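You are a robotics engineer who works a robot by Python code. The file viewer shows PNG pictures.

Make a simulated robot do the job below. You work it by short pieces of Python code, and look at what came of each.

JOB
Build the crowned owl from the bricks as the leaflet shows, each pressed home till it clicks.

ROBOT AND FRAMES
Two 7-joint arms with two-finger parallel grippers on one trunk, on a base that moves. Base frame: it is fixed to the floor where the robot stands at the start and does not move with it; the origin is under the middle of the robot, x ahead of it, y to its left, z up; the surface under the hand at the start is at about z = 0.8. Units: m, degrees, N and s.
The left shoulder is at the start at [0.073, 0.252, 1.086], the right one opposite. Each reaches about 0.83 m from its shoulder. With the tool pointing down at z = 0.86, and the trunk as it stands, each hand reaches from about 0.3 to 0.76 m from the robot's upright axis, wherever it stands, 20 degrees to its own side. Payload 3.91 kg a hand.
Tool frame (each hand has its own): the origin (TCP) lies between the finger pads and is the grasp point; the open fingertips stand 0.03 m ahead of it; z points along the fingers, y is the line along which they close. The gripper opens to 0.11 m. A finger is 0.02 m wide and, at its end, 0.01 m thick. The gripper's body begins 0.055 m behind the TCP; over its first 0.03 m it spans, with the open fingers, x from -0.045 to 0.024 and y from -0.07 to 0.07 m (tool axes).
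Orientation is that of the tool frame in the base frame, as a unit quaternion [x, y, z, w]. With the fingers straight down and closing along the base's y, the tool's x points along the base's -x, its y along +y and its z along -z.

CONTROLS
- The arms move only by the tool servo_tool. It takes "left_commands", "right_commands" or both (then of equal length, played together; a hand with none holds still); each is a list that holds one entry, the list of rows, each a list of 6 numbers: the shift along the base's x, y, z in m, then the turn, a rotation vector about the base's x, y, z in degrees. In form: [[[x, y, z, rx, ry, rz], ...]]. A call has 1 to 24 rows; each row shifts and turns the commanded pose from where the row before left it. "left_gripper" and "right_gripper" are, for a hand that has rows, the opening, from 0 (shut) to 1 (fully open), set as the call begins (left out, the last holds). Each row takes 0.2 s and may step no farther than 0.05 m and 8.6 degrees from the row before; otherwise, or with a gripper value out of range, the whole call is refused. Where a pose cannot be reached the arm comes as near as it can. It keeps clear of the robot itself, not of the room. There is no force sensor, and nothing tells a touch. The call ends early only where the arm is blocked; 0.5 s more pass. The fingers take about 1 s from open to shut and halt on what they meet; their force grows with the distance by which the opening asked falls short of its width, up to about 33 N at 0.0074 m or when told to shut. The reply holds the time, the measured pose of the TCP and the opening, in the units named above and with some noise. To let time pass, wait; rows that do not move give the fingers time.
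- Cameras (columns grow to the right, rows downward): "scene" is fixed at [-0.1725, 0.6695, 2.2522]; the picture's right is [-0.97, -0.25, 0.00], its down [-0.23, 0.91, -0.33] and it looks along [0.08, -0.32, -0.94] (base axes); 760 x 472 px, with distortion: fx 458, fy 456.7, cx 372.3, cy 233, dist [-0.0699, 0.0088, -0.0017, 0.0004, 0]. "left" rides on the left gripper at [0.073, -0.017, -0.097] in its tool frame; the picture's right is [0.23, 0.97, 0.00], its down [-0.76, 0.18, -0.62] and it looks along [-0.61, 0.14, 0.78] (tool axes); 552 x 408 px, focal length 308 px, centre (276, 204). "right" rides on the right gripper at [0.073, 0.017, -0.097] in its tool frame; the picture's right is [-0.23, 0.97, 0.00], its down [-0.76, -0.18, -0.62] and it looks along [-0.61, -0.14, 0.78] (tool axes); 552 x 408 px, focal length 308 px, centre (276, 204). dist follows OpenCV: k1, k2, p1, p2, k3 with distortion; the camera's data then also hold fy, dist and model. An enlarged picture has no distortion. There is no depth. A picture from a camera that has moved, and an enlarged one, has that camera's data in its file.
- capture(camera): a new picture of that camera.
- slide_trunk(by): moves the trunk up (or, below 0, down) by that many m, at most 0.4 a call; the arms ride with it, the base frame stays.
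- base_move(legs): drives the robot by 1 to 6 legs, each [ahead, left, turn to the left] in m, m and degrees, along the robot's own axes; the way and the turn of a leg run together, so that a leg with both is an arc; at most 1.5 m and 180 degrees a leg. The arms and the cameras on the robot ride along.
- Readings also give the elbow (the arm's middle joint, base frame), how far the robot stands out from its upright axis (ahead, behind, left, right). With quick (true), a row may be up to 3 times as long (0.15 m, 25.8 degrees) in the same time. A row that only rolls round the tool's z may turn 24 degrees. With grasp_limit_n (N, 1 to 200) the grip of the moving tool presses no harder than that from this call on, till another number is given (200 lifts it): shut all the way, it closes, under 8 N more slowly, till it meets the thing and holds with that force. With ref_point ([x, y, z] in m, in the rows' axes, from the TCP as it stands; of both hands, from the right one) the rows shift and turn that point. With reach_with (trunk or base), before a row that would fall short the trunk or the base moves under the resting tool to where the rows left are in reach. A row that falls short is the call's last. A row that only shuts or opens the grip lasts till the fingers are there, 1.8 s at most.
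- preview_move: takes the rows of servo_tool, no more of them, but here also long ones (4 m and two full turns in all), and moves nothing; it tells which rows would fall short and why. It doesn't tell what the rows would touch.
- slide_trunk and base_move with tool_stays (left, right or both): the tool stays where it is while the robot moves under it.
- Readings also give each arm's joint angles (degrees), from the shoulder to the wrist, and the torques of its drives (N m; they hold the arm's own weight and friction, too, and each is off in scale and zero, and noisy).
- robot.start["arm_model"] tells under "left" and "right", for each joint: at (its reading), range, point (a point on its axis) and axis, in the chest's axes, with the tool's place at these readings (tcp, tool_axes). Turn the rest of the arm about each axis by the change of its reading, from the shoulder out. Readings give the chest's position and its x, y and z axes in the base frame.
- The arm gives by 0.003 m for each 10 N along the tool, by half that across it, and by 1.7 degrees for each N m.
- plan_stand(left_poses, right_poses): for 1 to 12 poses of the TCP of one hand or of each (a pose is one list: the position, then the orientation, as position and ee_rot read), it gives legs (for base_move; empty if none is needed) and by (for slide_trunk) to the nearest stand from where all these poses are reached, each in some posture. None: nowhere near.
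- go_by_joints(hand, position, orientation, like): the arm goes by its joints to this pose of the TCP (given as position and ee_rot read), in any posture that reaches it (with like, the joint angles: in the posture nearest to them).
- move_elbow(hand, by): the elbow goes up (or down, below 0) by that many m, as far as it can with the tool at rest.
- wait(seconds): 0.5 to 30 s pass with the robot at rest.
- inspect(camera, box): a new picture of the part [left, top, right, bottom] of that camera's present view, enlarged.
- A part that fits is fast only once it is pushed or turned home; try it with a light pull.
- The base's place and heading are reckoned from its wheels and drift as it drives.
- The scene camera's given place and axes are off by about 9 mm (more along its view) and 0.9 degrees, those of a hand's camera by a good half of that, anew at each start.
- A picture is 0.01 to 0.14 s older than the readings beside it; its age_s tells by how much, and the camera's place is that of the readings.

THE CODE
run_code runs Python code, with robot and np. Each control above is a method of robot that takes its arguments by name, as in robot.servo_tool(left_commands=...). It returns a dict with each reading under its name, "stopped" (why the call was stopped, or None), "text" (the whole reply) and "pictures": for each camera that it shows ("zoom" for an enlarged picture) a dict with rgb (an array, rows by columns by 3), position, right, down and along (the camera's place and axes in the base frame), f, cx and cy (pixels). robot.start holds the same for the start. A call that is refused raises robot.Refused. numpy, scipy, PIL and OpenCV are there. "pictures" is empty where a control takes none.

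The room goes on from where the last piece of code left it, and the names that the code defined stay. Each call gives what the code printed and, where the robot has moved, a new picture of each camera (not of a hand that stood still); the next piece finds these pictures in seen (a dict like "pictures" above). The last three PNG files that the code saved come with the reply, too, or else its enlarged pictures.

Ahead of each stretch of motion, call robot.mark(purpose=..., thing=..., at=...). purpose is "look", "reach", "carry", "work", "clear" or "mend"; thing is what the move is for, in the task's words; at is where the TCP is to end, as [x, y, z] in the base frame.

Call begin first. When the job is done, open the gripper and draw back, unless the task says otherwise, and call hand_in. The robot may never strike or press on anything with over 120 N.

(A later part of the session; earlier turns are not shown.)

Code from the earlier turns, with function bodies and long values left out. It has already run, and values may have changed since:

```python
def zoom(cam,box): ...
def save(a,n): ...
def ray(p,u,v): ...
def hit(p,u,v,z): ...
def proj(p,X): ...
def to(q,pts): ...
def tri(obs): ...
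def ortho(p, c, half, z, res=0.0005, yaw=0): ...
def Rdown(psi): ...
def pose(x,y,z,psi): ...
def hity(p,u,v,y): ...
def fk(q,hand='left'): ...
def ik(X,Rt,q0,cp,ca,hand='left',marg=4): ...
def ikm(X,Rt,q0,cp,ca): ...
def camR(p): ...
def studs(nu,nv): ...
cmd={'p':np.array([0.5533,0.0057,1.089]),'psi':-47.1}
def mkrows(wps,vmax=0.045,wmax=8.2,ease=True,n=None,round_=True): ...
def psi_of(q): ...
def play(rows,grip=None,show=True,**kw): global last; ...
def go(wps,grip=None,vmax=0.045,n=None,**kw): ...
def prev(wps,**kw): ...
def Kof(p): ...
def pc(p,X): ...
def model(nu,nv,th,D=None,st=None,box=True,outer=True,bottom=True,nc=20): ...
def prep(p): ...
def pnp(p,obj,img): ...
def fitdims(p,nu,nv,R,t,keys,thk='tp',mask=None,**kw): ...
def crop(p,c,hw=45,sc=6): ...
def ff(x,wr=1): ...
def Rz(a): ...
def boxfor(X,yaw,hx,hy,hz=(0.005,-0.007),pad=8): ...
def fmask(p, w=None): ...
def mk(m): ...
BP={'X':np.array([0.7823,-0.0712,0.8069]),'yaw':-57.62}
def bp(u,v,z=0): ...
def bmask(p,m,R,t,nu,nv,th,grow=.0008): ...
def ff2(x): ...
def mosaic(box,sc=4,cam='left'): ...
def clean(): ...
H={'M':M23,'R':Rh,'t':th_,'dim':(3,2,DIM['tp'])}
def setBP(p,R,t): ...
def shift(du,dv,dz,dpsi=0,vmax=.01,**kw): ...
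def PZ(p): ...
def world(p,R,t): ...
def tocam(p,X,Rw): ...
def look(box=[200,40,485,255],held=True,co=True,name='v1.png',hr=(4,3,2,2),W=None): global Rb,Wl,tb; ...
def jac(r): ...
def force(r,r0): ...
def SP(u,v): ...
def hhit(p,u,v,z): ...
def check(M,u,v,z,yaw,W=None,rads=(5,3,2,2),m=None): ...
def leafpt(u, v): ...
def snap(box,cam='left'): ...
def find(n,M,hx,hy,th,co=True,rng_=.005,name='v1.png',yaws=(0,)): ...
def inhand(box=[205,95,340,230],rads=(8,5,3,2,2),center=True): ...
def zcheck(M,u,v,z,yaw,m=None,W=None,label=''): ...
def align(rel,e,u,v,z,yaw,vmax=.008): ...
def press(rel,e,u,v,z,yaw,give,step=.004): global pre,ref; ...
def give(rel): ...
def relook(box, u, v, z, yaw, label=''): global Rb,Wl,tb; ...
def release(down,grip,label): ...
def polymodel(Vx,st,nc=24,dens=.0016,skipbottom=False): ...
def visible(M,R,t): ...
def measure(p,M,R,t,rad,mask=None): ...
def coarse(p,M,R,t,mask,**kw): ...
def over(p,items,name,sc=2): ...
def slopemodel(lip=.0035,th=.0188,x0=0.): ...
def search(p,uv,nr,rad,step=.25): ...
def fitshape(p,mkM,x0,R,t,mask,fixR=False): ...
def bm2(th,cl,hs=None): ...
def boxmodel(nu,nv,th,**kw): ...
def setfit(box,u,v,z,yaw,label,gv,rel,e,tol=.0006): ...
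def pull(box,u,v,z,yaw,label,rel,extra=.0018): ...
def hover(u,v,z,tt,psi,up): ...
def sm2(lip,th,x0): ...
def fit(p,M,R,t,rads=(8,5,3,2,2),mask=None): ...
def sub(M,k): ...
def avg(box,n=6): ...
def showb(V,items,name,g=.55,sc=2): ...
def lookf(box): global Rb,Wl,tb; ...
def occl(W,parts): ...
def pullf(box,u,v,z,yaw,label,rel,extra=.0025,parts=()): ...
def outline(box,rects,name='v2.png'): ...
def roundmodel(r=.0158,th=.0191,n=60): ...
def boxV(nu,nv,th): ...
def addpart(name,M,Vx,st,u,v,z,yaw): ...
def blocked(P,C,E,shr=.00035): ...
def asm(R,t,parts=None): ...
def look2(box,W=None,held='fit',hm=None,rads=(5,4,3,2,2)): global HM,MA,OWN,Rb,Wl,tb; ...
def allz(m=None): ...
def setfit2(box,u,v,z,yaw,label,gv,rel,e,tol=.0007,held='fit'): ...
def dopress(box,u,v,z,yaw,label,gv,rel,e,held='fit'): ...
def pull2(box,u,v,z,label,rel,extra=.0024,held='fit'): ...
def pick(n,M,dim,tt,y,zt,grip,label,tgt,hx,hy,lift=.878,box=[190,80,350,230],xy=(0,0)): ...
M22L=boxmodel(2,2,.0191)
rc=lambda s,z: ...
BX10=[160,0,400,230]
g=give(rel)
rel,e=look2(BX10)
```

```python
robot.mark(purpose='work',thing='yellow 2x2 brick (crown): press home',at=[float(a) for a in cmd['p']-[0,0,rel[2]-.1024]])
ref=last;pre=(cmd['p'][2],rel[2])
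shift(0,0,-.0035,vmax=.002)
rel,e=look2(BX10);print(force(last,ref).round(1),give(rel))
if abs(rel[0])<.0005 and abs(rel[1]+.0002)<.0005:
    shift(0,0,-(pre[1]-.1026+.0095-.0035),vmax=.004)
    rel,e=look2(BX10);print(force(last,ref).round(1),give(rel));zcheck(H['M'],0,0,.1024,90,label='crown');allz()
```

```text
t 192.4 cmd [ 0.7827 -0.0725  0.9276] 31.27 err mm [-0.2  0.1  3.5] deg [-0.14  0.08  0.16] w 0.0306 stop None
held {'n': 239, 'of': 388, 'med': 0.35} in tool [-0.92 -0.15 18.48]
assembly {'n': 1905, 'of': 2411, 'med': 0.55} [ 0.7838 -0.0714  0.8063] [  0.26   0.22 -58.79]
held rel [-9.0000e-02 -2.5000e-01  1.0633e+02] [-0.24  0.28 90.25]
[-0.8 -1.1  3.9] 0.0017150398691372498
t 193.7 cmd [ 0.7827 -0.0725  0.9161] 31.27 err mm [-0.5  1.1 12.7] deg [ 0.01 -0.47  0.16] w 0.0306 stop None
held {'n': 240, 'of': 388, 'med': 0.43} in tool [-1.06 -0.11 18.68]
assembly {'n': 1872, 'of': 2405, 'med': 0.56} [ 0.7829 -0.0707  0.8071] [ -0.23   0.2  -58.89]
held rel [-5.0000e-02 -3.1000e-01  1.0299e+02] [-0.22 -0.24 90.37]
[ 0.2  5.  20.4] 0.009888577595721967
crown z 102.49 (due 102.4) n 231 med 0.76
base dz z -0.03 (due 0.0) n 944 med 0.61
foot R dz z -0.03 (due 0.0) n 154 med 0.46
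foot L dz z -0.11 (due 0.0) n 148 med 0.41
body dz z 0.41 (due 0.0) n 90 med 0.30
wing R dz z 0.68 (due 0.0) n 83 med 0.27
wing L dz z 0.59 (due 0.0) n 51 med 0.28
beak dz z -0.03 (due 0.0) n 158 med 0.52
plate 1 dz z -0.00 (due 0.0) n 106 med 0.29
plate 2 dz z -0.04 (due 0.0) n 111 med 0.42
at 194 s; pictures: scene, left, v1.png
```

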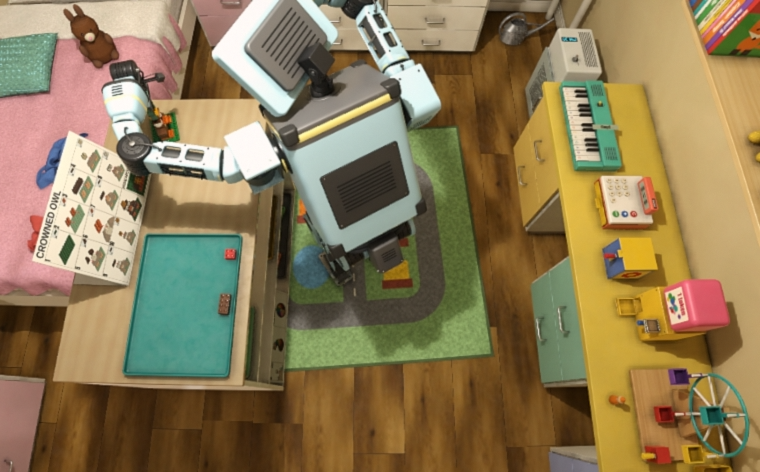

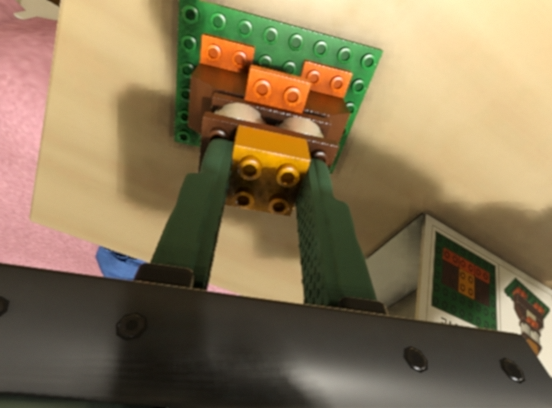

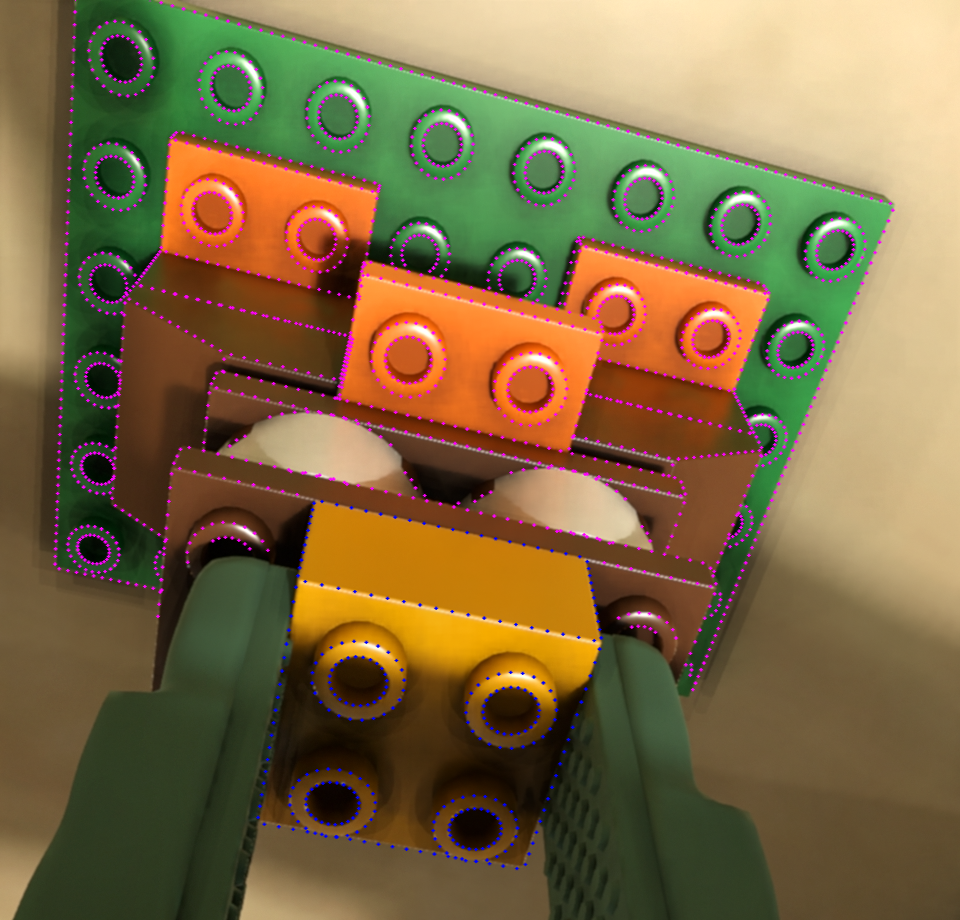

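```python
ok=pull2(BX10,0,0,.1024,'yellow 2x2 brick (crown)',rel,extra=.0026);zcheck(H['M'],0,0,.1024,90,label='crown');allz()
if ok:
    release(.0033,0.6,'crowned owl');addpart('crown',M22L,boxV(2,2,.0192),studs(2,2),0,0,.1024,0)
    c0=cmd['p'];b=Rz(BP['yaw'])@np.array([0,-1,0])
    wp=[(c0[0],c0[1],0.985,cmd['psi']),(c0[0]+.14*b[0],c0[1]+.14*b[1]+.02,1.0,cmd['psi'])]
    print(wp,np.round(mkrows(wp,vmax=.04)[:3],4));prev(wp,vmax=.04)
```

```text
t 194.8 cmd [ 0.7827 -0.0725  0.9286] 31.27 err mm [-1.3  0.2  1.1] deg [-0.11 -0.03  0.05] w 0.0306 stop None
held {'n': 242, 'of': 388, 'med': 0.41} in tool [-1.05 -0.12 18.68]
assembly {'n': 1895, 'of': 2405, 'med': 0.57} [ 0.7825 -0.0718  0.808 ] [-7.000e-02 -3.000e-02 -5.885e+01]
held rel [ 3.0000e-02 -2.9000e-01  1.0302e+02] [ 1.00e-02 -8.00e-02  9.03e+01]
holds
crown z 102.56 (due 102.4) n 233 med 0.55
base dz z -0.04 (due 0.0) n 950 med 0.61
foot R dz z -0.08 (due 0.0) n 156 med 0.46
foot L dz z -0.11 (due 0.0) n 150 med 0.37
body dz z 0.40 (due 0.0) n 94 med 0.29
wing R dz z 0.67 (due 0.0) n 83 med 0.26
wing L dz z 0.53 (due 0.0) n 55 med 0.19
beak dz z -0.05 (due 0.0) n 160 med 0.49
plate 1 dz z 0.01 (due 0.0) n 106 med 0.25
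plate 2 dz z -0.04 (due 0.0) n 111 med 0.41
t 195.4 cmd [ 0.7827 -0.0725  0.9253] 31.27 err mm [-0.5  0.7  3. ] deg [-0.08 -0.14  0.05] w 0.0306 stop None
t 196.2 cmd [ 0.7827 -0.0725  0.9253] 31.27 err mm [0.3 0.4 1.1] deg [ 0.   0.  -0.2] w 0.0667 stop None
[(np.float64(0.7827186886202726), np.float64(-0.07250850204150165), 0.985, np.float64(31.270518488244555)), (np.float64(0.6629022852493827), np.float64(-0.12492417357235329), 1.0, np.float64(31.270518488244555))] [[ 0.      0.      0.0192  0.      0.      0.    ]
 [-0.013  -0.0057  0.0337  0.      0.      0.    ]
 [-0.0333 -0.0146  0.0117  0.      0.      0.    ]]
6 every row is in reach
at 196 s; pictures: scene, left, v1.png
```

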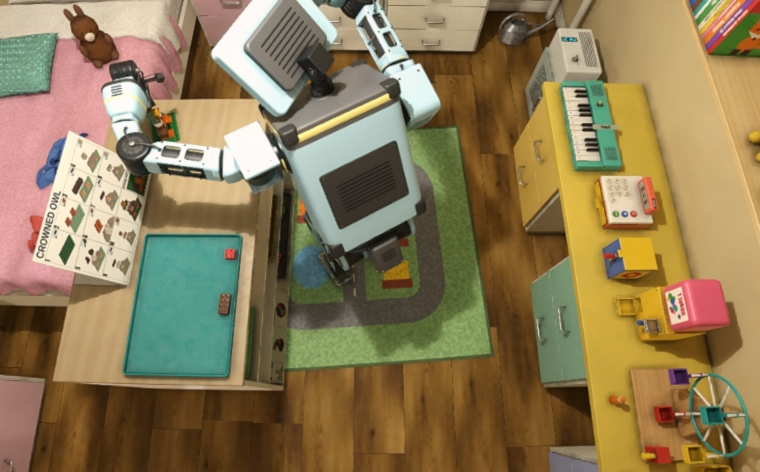

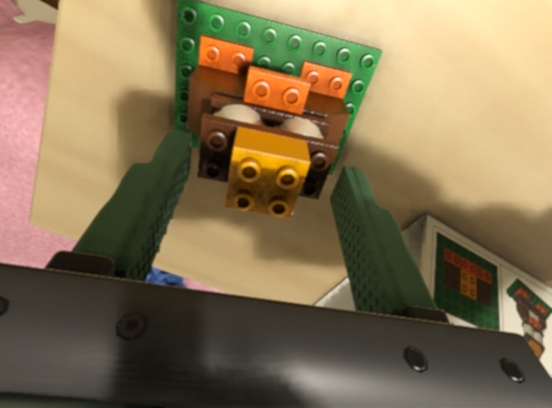

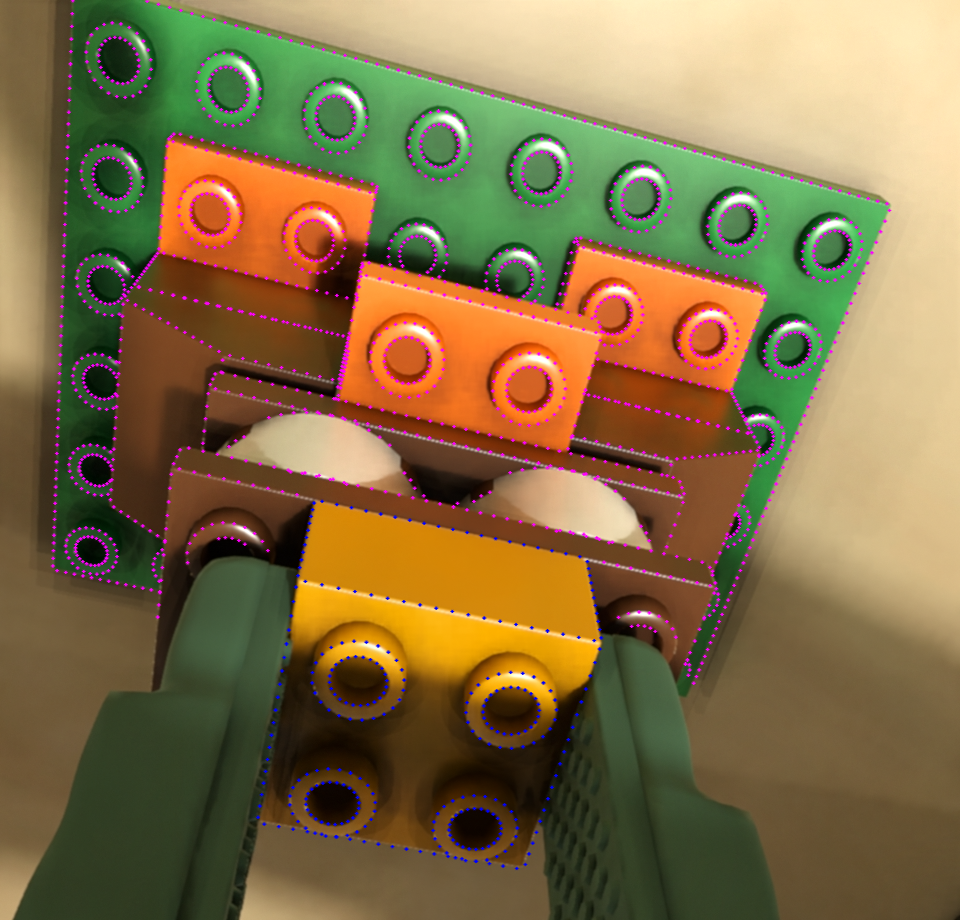

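```python
wp=[(c0[0],c0[1],0.985,cmd['psi']),(c0[0]+.125*b[0],c0[1]+.125*b[1],1.005,cmd['psi'])]
robot.mark(purpose='clear',thing='crowned owl',at=[float(a) for a in wp[-1][:3]])
r=go(wp,grip=1.0,vmax=.04)
W=mosaic([190,120,360,290],sc=6)
save(W['rgb'],'final.png')
look2(None,W=W,held=None,rads=(6,4,3,2,2));allz()
save(zoom('scene',[130,88,200,160])['rgb'],'s1.png')
```

```text
t 197.9 cmd [ 0.6757 -0.1372  1.005 ] 31.27 err mm [-0.4  0.9  1.3] deg [ 0.14 -0.08 -0.17] w 0.1096 stop None
assembly {'n': 2545, 'of': 2694, 'med': 0.4} [ 0.7826 -0.072   0.8064] [ -0.19  -0.08 -58.59]
base dz z 0.02 (due 0.0) n 1052 med 0.31
foot R dz z -0.08 (due 0.0) n 160 med 0.47
foot L dz z -0.08 (due 0.0) n 153 med 0.44
body dz z 0.01 (due 0.0) n 119 med 0.45
wing R dz z 0.18 (due 0.0) n 87 med 0.65
wing L dz z 0.12 (due 0.0) n 72 med 0.40
beak dz z -0.04 (due 0.0) n 152 med 0.57
plate 1 dz z 0.20 (due 0.0) n 108 med 0.47
plate 2 dz z -0.10 (due 0.0) n 303 med 0.48
crown dz z 0.02 (due 0.0) n 290 med 0.44
at 198 s; pictures: scene, left, final.png, v1.png, s1.png
```

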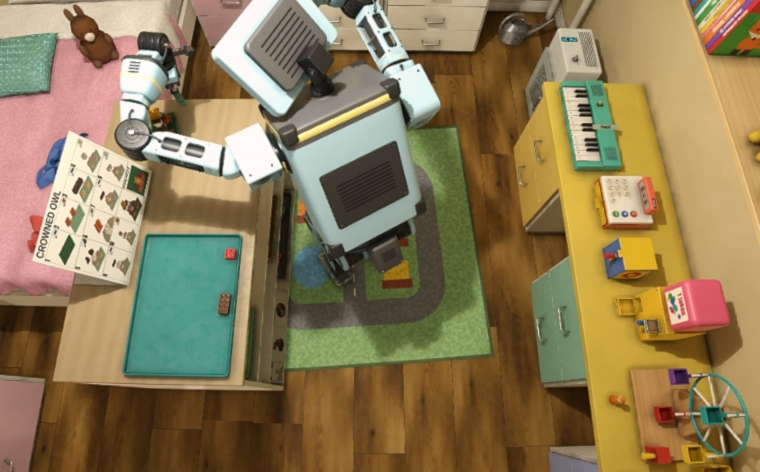

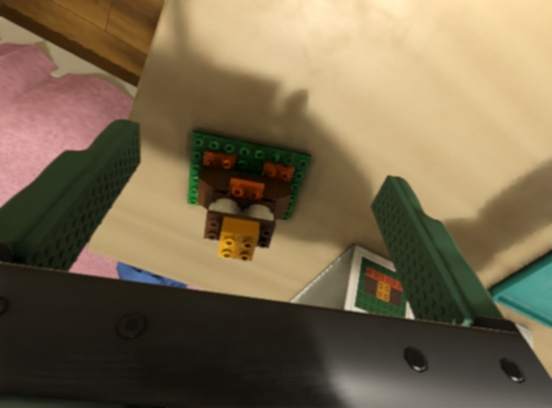

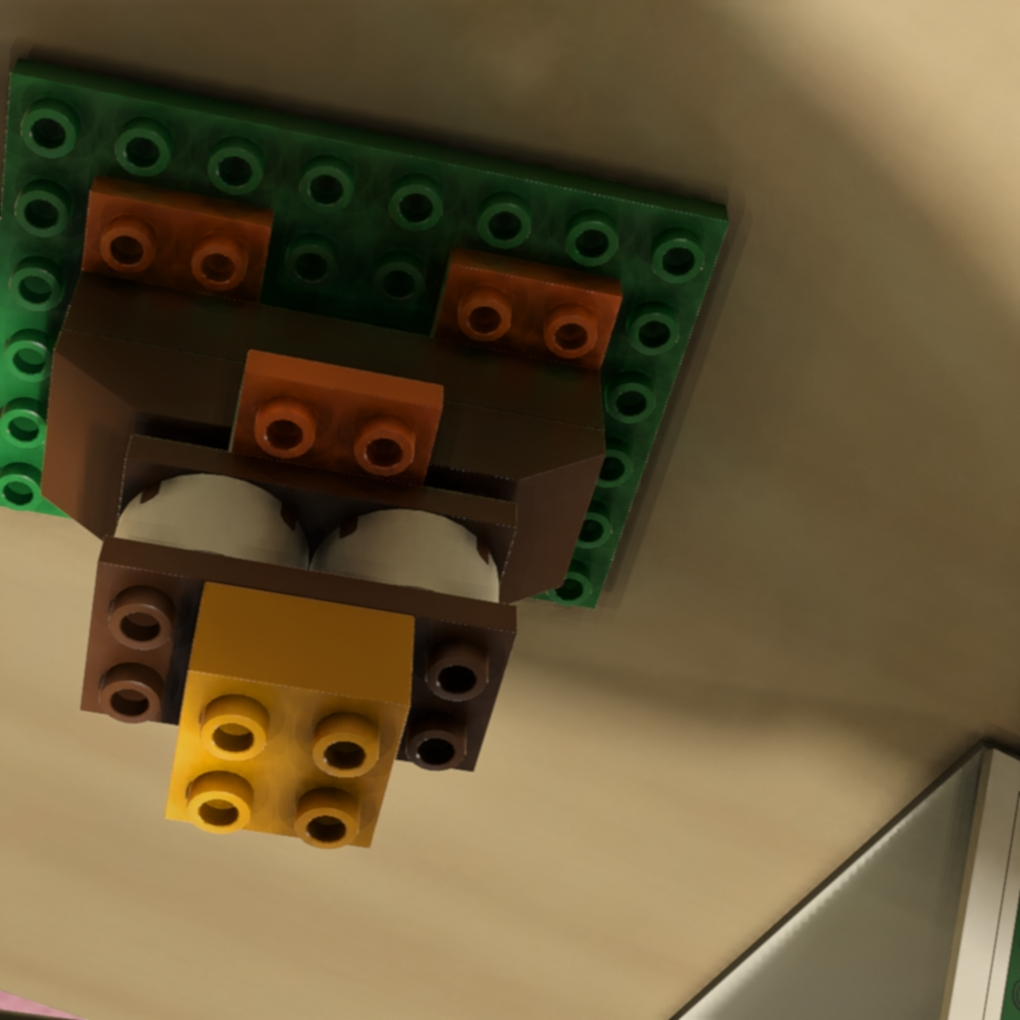

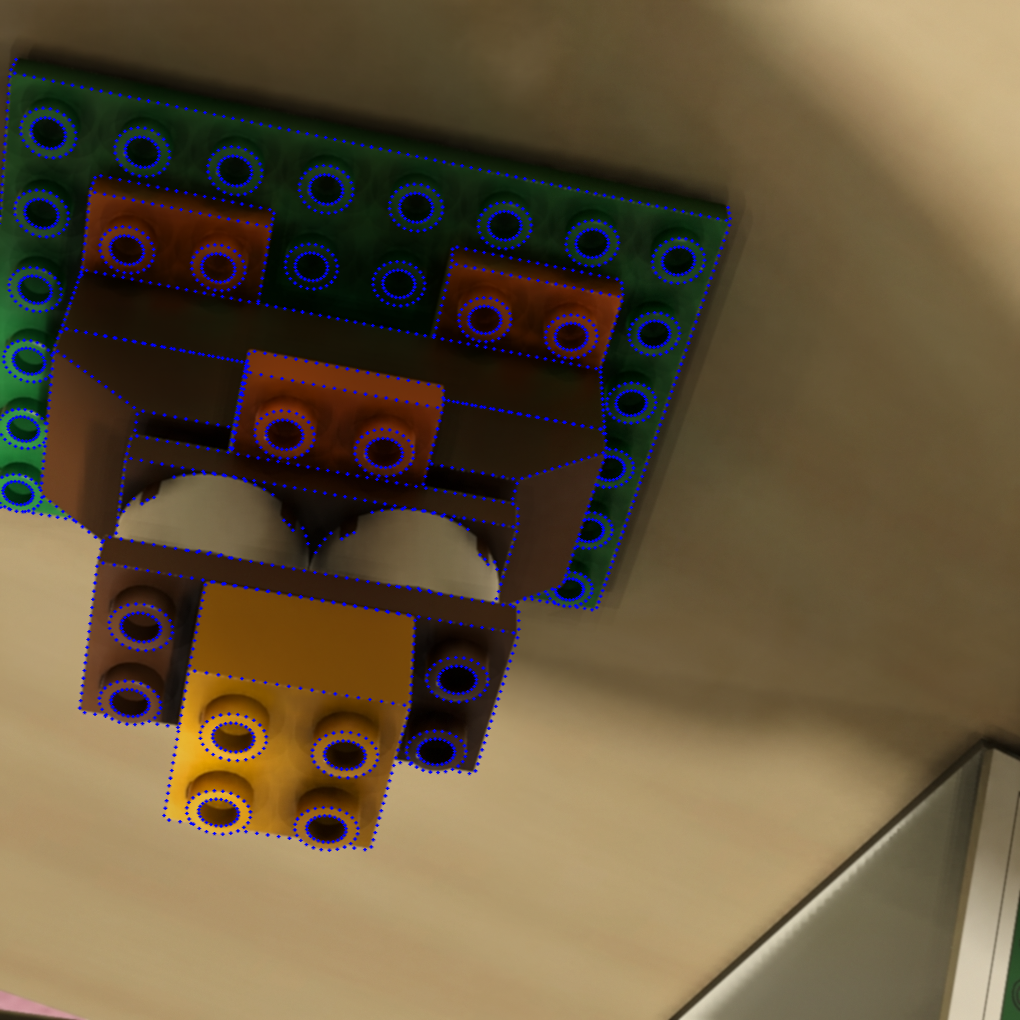

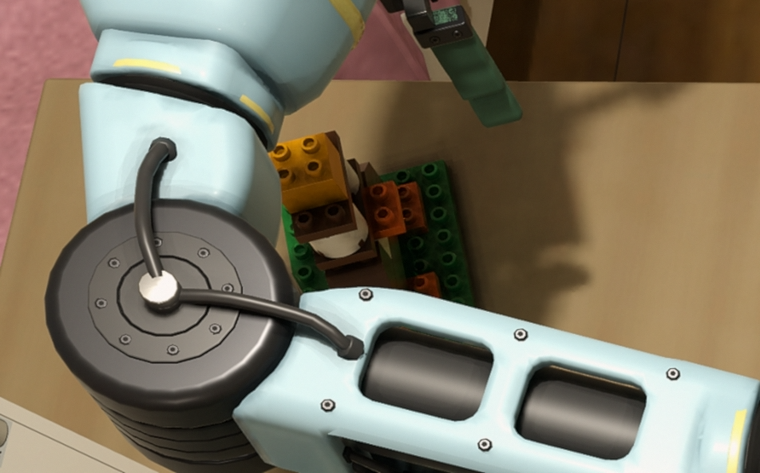

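Request:
hand_in()

```text
Handed in.
```

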